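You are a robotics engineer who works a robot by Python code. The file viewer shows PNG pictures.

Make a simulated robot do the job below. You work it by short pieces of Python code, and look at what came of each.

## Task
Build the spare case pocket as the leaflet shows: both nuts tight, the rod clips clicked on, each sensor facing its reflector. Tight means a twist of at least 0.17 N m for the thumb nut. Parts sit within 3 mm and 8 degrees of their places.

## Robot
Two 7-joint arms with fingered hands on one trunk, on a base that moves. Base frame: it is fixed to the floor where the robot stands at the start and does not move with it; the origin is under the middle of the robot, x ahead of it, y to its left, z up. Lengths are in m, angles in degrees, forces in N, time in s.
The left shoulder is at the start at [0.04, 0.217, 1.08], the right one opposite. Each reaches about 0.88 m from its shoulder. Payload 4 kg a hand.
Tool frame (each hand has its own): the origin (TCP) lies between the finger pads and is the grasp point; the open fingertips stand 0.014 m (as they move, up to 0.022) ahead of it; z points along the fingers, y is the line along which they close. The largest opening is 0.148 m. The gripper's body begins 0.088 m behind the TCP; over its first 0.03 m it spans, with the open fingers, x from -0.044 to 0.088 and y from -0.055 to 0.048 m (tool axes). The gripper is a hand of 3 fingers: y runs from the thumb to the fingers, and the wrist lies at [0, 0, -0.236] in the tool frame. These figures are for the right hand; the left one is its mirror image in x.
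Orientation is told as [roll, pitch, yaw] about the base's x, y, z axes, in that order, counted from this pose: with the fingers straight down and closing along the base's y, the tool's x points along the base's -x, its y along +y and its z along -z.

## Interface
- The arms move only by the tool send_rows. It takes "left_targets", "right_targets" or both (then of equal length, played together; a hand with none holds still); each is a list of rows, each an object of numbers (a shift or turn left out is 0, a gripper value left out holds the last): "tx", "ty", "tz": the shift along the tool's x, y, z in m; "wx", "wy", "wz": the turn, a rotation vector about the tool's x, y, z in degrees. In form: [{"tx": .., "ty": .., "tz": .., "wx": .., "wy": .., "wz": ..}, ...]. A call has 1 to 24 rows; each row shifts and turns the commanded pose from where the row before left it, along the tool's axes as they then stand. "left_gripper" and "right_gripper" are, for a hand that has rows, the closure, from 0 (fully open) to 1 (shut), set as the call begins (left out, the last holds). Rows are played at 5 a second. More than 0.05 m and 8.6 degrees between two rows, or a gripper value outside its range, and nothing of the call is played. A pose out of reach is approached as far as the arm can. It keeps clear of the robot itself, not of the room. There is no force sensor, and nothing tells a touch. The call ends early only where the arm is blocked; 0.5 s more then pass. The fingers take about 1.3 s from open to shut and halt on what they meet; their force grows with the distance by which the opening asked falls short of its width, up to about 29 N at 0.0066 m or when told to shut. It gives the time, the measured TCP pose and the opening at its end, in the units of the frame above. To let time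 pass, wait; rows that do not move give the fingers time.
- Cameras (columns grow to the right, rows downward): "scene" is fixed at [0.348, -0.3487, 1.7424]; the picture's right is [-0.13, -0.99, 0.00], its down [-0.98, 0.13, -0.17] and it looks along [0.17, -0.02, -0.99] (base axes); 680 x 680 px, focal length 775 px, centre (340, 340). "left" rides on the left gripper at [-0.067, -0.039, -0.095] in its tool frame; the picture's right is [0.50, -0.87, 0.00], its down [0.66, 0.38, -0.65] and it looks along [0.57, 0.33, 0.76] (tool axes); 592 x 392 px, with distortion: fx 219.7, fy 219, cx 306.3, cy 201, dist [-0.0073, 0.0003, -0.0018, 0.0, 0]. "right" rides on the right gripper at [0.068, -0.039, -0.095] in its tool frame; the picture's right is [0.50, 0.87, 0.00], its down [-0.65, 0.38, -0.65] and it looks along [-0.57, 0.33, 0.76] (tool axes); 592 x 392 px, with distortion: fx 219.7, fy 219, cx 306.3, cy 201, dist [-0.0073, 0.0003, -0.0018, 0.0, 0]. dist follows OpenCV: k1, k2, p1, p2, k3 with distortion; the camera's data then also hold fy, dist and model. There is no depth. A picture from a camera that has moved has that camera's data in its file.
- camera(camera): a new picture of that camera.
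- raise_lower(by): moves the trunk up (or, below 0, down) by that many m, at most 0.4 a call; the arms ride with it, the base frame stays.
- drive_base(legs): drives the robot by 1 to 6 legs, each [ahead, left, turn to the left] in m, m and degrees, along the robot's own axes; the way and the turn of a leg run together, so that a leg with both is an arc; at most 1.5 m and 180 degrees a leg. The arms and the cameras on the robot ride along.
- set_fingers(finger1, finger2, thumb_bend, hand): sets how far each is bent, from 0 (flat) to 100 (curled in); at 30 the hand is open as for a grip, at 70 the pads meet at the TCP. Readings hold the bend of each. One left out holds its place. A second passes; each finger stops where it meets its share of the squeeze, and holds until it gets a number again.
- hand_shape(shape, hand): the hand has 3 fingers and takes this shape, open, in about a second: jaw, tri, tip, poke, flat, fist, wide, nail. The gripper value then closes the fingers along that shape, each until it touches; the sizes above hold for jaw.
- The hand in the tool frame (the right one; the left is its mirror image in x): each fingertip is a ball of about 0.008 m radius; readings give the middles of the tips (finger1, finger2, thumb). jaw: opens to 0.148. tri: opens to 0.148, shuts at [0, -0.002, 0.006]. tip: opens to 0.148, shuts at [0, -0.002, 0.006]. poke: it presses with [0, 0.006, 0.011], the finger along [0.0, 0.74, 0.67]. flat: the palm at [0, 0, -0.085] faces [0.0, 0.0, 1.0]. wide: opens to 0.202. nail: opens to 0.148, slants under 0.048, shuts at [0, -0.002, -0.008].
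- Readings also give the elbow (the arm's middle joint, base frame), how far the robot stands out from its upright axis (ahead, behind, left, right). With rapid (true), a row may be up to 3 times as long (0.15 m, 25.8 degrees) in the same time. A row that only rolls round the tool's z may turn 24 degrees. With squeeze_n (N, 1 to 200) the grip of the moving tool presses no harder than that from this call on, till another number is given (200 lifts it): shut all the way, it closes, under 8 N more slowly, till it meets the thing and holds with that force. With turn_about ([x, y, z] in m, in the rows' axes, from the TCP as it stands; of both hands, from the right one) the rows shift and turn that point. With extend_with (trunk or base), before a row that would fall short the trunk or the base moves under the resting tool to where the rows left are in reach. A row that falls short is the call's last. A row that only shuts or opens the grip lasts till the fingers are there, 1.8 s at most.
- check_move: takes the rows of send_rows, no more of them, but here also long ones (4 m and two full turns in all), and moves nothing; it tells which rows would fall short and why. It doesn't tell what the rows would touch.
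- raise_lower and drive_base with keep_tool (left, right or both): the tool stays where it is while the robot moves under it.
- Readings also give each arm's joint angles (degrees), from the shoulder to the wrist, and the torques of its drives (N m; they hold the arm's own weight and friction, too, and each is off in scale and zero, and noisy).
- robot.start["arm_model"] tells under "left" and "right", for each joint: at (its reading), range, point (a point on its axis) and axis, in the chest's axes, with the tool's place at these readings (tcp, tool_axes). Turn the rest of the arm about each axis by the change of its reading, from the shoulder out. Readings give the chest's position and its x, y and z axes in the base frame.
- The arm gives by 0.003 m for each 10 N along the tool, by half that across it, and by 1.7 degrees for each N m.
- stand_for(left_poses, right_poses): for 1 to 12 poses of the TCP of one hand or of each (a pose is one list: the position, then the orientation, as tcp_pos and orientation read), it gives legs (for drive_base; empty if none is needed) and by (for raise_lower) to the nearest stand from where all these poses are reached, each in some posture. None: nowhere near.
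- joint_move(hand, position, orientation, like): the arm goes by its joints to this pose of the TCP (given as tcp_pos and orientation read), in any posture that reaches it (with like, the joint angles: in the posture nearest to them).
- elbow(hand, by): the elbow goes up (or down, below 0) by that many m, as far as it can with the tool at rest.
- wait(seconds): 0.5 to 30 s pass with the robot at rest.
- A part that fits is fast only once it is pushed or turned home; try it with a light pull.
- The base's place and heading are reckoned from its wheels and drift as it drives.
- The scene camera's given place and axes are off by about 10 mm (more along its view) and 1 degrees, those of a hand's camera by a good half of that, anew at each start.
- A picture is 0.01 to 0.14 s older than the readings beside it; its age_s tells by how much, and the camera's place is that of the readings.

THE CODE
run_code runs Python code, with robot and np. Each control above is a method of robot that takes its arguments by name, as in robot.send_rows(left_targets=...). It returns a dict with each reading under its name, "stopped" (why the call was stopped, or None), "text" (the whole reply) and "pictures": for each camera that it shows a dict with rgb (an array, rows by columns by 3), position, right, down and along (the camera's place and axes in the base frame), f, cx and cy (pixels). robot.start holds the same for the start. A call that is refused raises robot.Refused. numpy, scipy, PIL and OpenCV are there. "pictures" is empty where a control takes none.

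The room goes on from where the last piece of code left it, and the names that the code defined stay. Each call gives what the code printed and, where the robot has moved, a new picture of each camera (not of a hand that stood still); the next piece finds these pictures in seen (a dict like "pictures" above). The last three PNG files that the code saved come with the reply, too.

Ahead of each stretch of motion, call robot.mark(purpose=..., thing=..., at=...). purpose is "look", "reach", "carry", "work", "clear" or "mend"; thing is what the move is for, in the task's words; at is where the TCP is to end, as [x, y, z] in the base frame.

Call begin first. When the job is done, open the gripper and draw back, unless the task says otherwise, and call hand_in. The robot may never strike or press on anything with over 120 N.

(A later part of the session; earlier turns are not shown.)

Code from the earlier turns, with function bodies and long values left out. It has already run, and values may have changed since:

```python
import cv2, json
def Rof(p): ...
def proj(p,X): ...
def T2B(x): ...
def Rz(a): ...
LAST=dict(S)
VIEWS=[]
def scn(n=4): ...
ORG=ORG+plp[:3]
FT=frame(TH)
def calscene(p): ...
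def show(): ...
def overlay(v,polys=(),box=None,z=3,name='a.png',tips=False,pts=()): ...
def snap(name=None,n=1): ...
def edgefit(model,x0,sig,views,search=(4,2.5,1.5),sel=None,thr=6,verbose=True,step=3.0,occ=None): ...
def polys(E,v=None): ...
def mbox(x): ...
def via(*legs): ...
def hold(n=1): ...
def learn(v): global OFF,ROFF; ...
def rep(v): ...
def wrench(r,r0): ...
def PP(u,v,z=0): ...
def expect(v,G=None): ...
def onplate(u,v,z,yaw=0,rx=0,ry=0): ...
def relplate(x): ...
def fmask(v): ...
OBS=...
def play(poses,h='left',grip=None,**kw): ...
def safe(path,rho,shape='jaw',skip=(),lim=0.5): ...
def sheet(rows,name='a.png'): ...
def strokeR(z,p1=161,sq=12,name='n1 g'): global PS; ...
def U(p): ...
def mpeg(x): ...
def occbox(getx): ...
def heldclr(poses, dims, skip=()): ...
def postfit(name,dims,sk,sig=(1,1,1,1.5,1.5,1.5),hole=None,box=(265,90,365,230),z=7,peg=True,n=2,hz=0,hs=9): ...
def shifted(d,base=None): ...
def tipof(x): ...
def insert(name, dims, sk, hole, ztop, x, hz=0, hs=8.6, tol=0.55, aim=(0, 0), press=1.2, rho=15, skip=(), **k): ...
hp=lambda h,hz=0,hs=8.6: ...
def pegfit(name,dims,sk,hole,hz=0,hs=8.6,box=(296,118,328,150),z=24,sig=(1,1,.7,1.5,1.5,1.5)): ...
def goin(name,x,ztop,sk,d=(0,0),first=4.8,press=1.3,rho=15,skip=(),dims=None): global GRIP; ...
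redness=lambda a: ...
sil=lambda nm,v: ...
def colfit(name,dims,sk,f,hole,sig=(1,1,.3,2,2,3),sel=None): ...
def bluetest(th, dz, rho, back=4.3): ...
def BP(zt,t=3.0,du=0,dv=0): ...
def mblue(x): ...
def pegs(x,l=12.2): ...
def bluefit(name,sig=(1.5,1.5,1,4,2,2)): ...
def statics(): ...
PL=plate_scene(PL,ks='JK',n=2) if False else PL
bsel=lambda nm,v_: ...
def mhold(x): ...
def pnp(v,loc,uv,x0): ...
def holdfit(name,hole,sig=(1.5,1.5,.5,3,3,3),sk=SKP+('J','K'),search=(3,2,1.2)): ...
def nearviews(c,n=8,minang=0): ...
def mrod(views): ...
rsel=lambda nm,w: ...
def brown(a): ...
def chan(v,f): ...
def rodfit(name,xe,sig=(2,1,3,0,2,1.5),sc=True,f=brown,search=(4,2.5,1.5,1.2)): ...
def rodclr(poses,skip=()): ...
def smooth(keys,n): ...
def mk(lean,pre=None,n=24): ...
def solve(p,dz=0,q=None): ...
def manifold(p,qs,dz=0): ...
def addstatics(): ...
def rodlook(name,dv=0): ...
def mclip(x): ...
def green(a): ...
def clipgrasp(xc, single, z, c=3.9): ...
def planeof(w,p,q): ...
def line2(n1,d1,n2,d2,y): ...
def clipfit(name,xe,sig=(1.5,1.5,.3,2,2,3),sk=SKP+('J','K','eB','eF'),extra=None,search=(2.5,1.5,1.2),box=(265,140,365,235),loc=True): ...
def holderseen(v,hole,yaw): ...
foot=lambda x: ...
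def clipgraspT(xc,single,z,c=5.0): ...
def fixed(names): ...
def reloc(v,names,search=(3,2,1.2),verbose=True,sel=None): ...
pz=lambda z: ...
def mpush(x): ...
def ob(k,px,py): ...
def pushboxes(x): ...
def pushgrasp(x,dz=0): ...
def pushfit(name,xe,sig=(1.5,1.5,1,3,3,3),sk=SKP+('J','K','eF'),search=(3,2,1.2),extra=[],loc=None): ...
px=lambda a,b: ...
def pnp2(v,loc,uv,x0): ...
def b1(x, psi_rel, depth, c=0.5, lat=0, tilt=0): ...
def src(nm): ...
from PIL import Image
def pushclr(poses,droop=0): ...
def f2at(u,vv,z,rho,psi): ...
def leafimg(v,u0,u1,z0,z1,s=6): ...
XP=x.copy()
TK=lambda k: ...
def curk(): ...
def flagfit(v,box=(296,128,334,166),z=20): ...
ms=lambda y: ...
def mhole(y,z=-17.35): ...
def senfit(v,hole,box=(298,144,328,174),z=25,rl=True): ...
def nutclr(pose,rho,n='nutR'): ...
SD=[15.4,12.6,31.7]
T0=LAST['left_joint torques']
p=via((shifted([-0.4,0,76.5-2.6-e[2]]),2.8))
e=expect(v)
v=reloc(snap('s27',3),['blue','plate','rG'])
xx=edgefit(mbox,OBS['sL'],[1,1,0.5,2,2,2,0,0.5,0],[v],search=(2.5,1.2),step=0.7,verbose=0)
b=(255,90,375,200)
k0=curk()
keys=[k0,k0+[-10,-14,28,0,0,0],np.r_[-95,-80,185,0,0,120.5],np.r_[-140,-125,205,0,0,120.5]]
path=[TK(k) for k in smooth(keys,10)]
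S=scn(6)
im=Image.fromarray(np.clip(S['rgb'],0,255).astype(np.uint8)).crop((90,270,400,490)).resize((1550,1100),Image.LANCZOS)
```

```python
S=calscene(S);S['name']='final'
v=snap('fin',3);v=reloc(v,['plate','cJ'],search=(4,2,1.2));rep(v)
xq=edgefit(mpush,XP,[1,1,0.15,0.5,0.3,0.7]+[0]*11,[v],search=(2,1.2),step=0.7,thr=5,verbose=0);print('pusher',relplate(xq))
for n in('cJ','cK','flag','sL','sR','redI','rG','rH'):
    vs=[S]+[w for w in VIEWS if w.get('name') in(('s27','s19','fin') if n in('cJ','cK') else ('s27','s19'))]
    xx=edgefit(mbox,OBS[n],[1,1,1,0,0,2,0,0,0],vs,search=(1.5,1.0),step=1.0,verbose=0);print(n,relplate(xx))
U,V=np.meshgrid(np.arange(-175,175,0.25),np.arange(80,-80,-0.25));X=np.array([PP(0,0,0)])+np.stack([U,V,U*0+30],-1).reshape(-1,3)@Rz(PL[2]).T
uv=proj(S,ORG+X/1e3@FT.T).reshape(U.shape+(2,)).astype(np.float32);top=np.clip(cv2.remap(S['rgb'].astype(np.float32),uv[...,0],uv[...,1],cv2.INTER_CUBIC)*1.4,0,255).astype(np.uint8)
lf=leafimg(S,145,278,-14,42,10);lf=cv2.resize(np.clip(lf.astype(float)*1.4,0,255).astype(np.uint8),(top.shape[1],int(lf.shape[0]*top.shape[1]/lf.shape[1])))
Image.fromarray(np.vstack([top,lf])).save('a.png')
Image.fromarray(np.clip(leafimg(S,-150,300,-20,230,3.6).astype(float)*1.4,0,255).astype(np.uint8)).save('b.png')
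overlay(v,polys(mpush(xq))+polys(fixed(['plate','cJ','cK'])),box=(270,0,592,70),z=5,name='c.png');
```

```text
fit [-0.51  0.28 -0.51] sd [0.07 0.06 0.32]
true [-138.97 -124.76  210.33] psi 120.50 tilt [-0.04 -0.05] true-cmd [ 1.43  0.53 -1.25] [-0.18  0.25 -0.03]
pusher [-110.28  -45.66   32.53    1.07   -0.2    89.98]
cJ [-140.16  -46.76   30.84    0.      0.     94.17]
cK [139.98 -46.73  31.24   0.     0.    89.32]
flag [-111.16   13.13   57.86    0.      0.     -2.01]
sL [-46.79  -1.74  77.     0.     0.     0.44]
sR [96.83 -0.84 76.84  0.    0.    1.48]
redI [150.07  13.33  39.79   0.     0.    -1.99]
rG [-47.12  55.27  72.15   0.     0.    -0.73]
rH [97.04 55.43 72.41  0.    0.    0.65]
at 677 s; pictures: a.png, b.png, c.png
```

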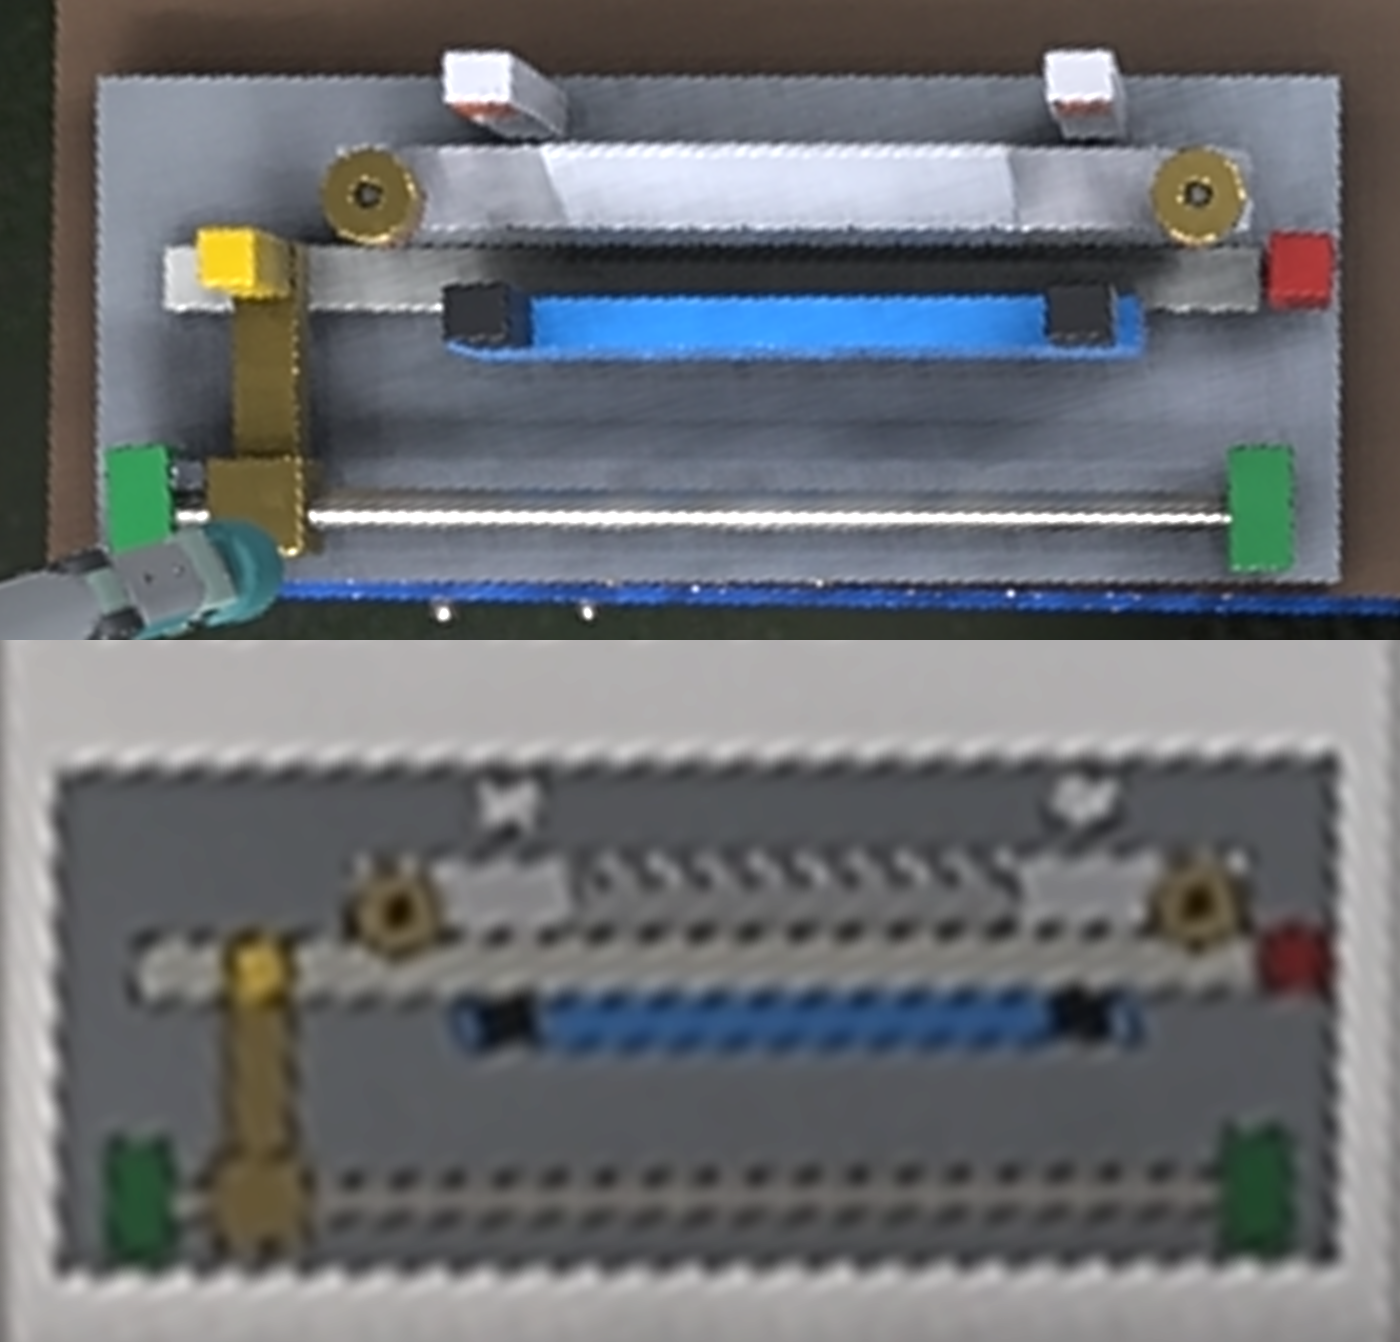

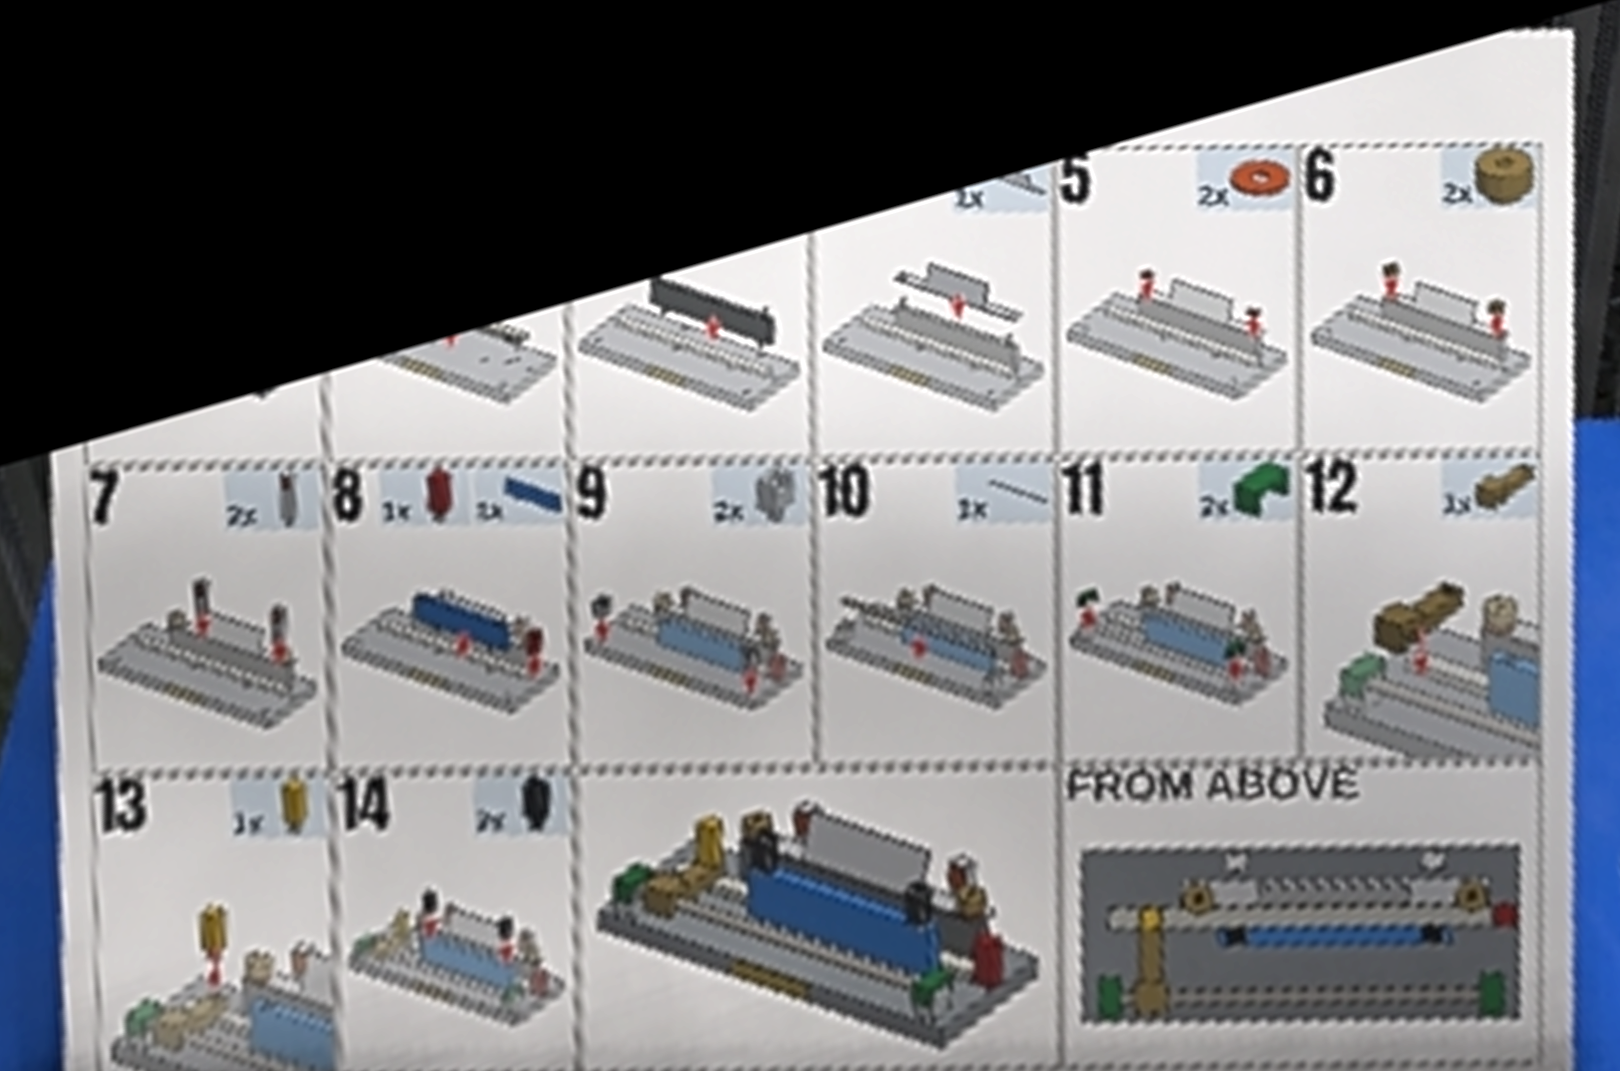

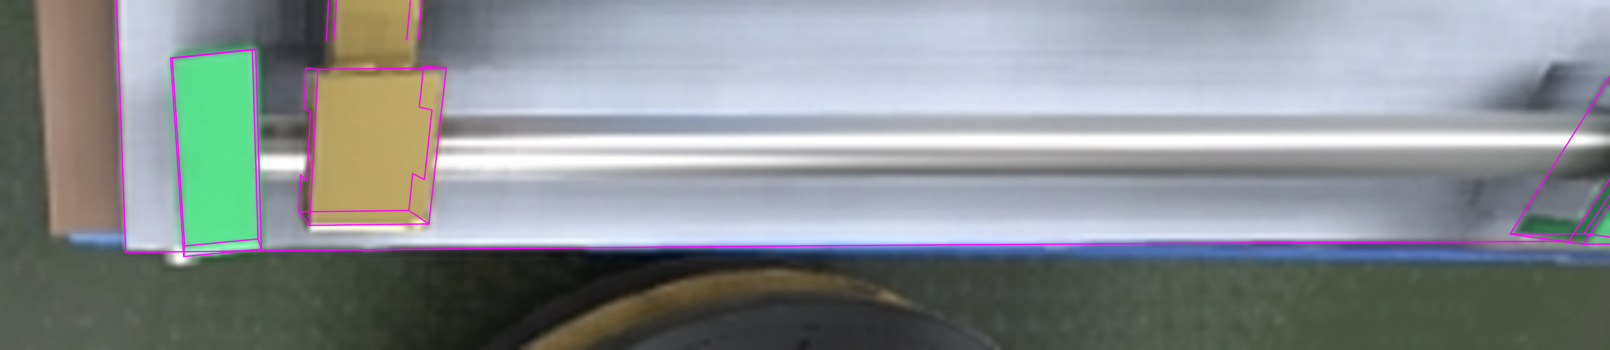

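```python
print([w.get('name') for w in VIEWS][:70])
c=T2B(np.array([-105,344+0.645*150,150.])/1e3);sc=[]
for i,w in enumerate(VIEWS):
    try:
        Xc=Rof(w)@(c-w['position'])
        if Xc[2]<0.03:continue
        uv=proj(w,c)
        if not(25<uv[0]<567 and 20<uv[1]<372):continue
        if fmask(w)[int(uv[1]),int(uv[0])]:continue
        du=np.linalg.norm(proj(w,c+FT@np.array([0.001,0,0]))-uv);sc.append((round(float(du),2),i,w.get('name')))
    except Exception as e:pass
sc.sort(key=lambda a:-a[0]);print(sc[:8])
ims=[leafimg(VIEWS[s[1]],-150,30,100,240,4) for s in sc[:4]]
if len(ims)==4:sheet([ims[:2],ims[2:]])
elif ims:sheet([ims])
st=robot.start['pictures']['scene']['rgb']
Image.fromarray(np.hstack([cv2.resize(np.clip(a[90:540,80:580].astype(float)*1.4,0,255).astype(np.uint8),None,fx=1.6,fy=1.6,interpolation=cv2.INTER_CUBIC) for a in(st,S['rgb'])])).save('b.png')
```

```text
['drive', 'over', 'leaflet', 'b1', 'b2', 'b3', 'nail', 'nail2', 'jaw', 'jaw2', 'push', 'at strip', 'gripped', 'lifted', 'nail pre', 'nail down', 'nail down2', 'nail shut', 'nail lift', 'nail lift2', 'nail lift3', 'strip over', 'strip near', 'strip in', 'strip in2', 'strip push', 'strip pull', 'press', 'pre dark', 'pre dark2', 'dark grip', 'dark lifted', 'dark over', 'dark near', 'dark in', 'dark home', 'dark pull', 'dark pull2', 'after dark', 'pre guide', 'guide grip', 'guide lifted', 'guide over', 'guide near', 'guide on', 'guide down', 'after guide', 'pre w2', 'w2 down', 'w2 up', 'w2 over', 'w2 near', 'w2 left', 'pre w1', 'w1 up', 'w1 over', 'w1 near', 'over n2', 'pre n2', 'n2 grip', 'n2 up', 'n2 over', 'n2 near', 'n2 on', 'n2 on2', 'n2 on3', 'n2 s1', 'n2 f1', 'n2 f2', 'n2 g2']
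[(1.25, 145, 'pre blue'), (1.08, 147, 'blue up'), (0.67, 153, 'blue left')]
at 677 s; pictures: b.png
```

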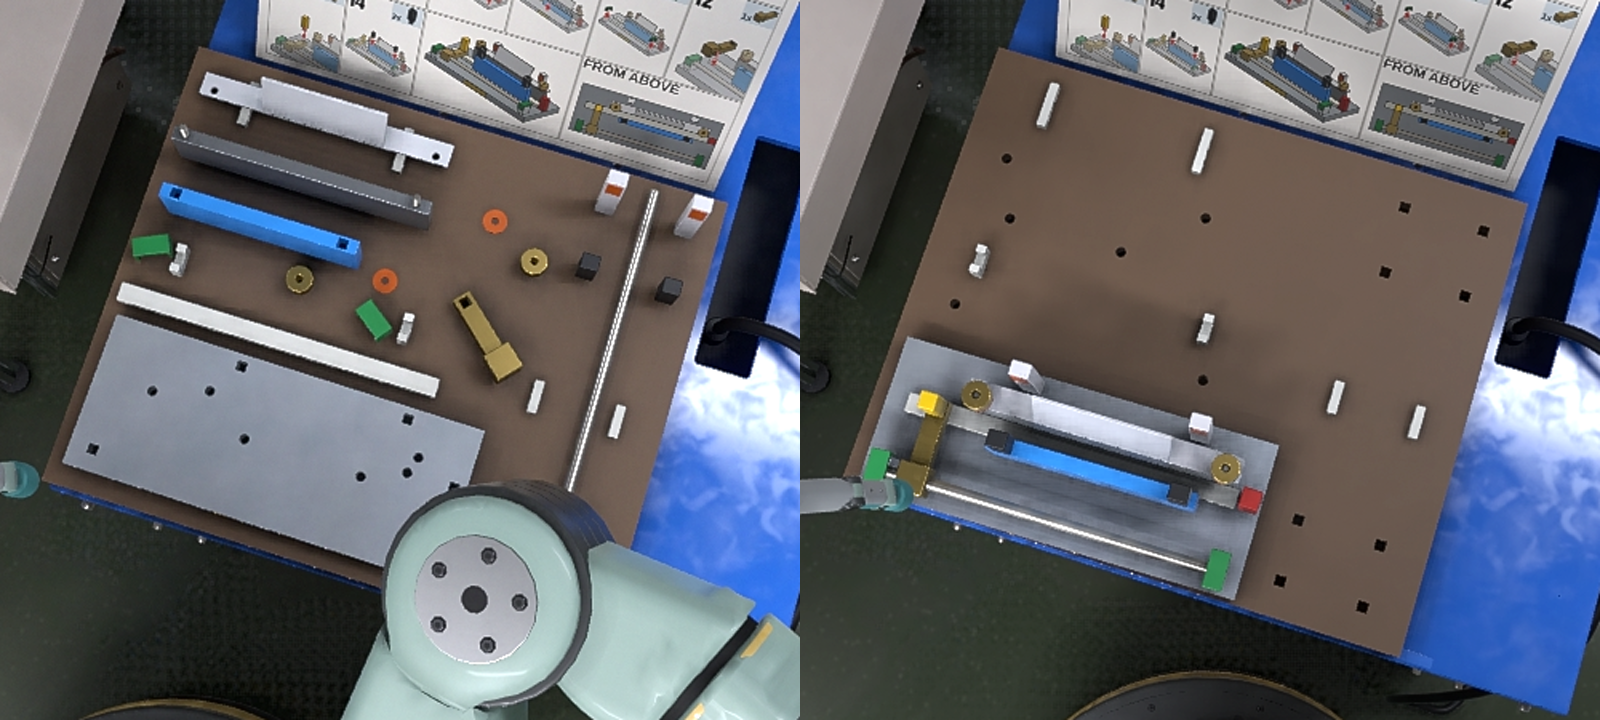

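Request:
hand_in()

```text
Handed in.
```

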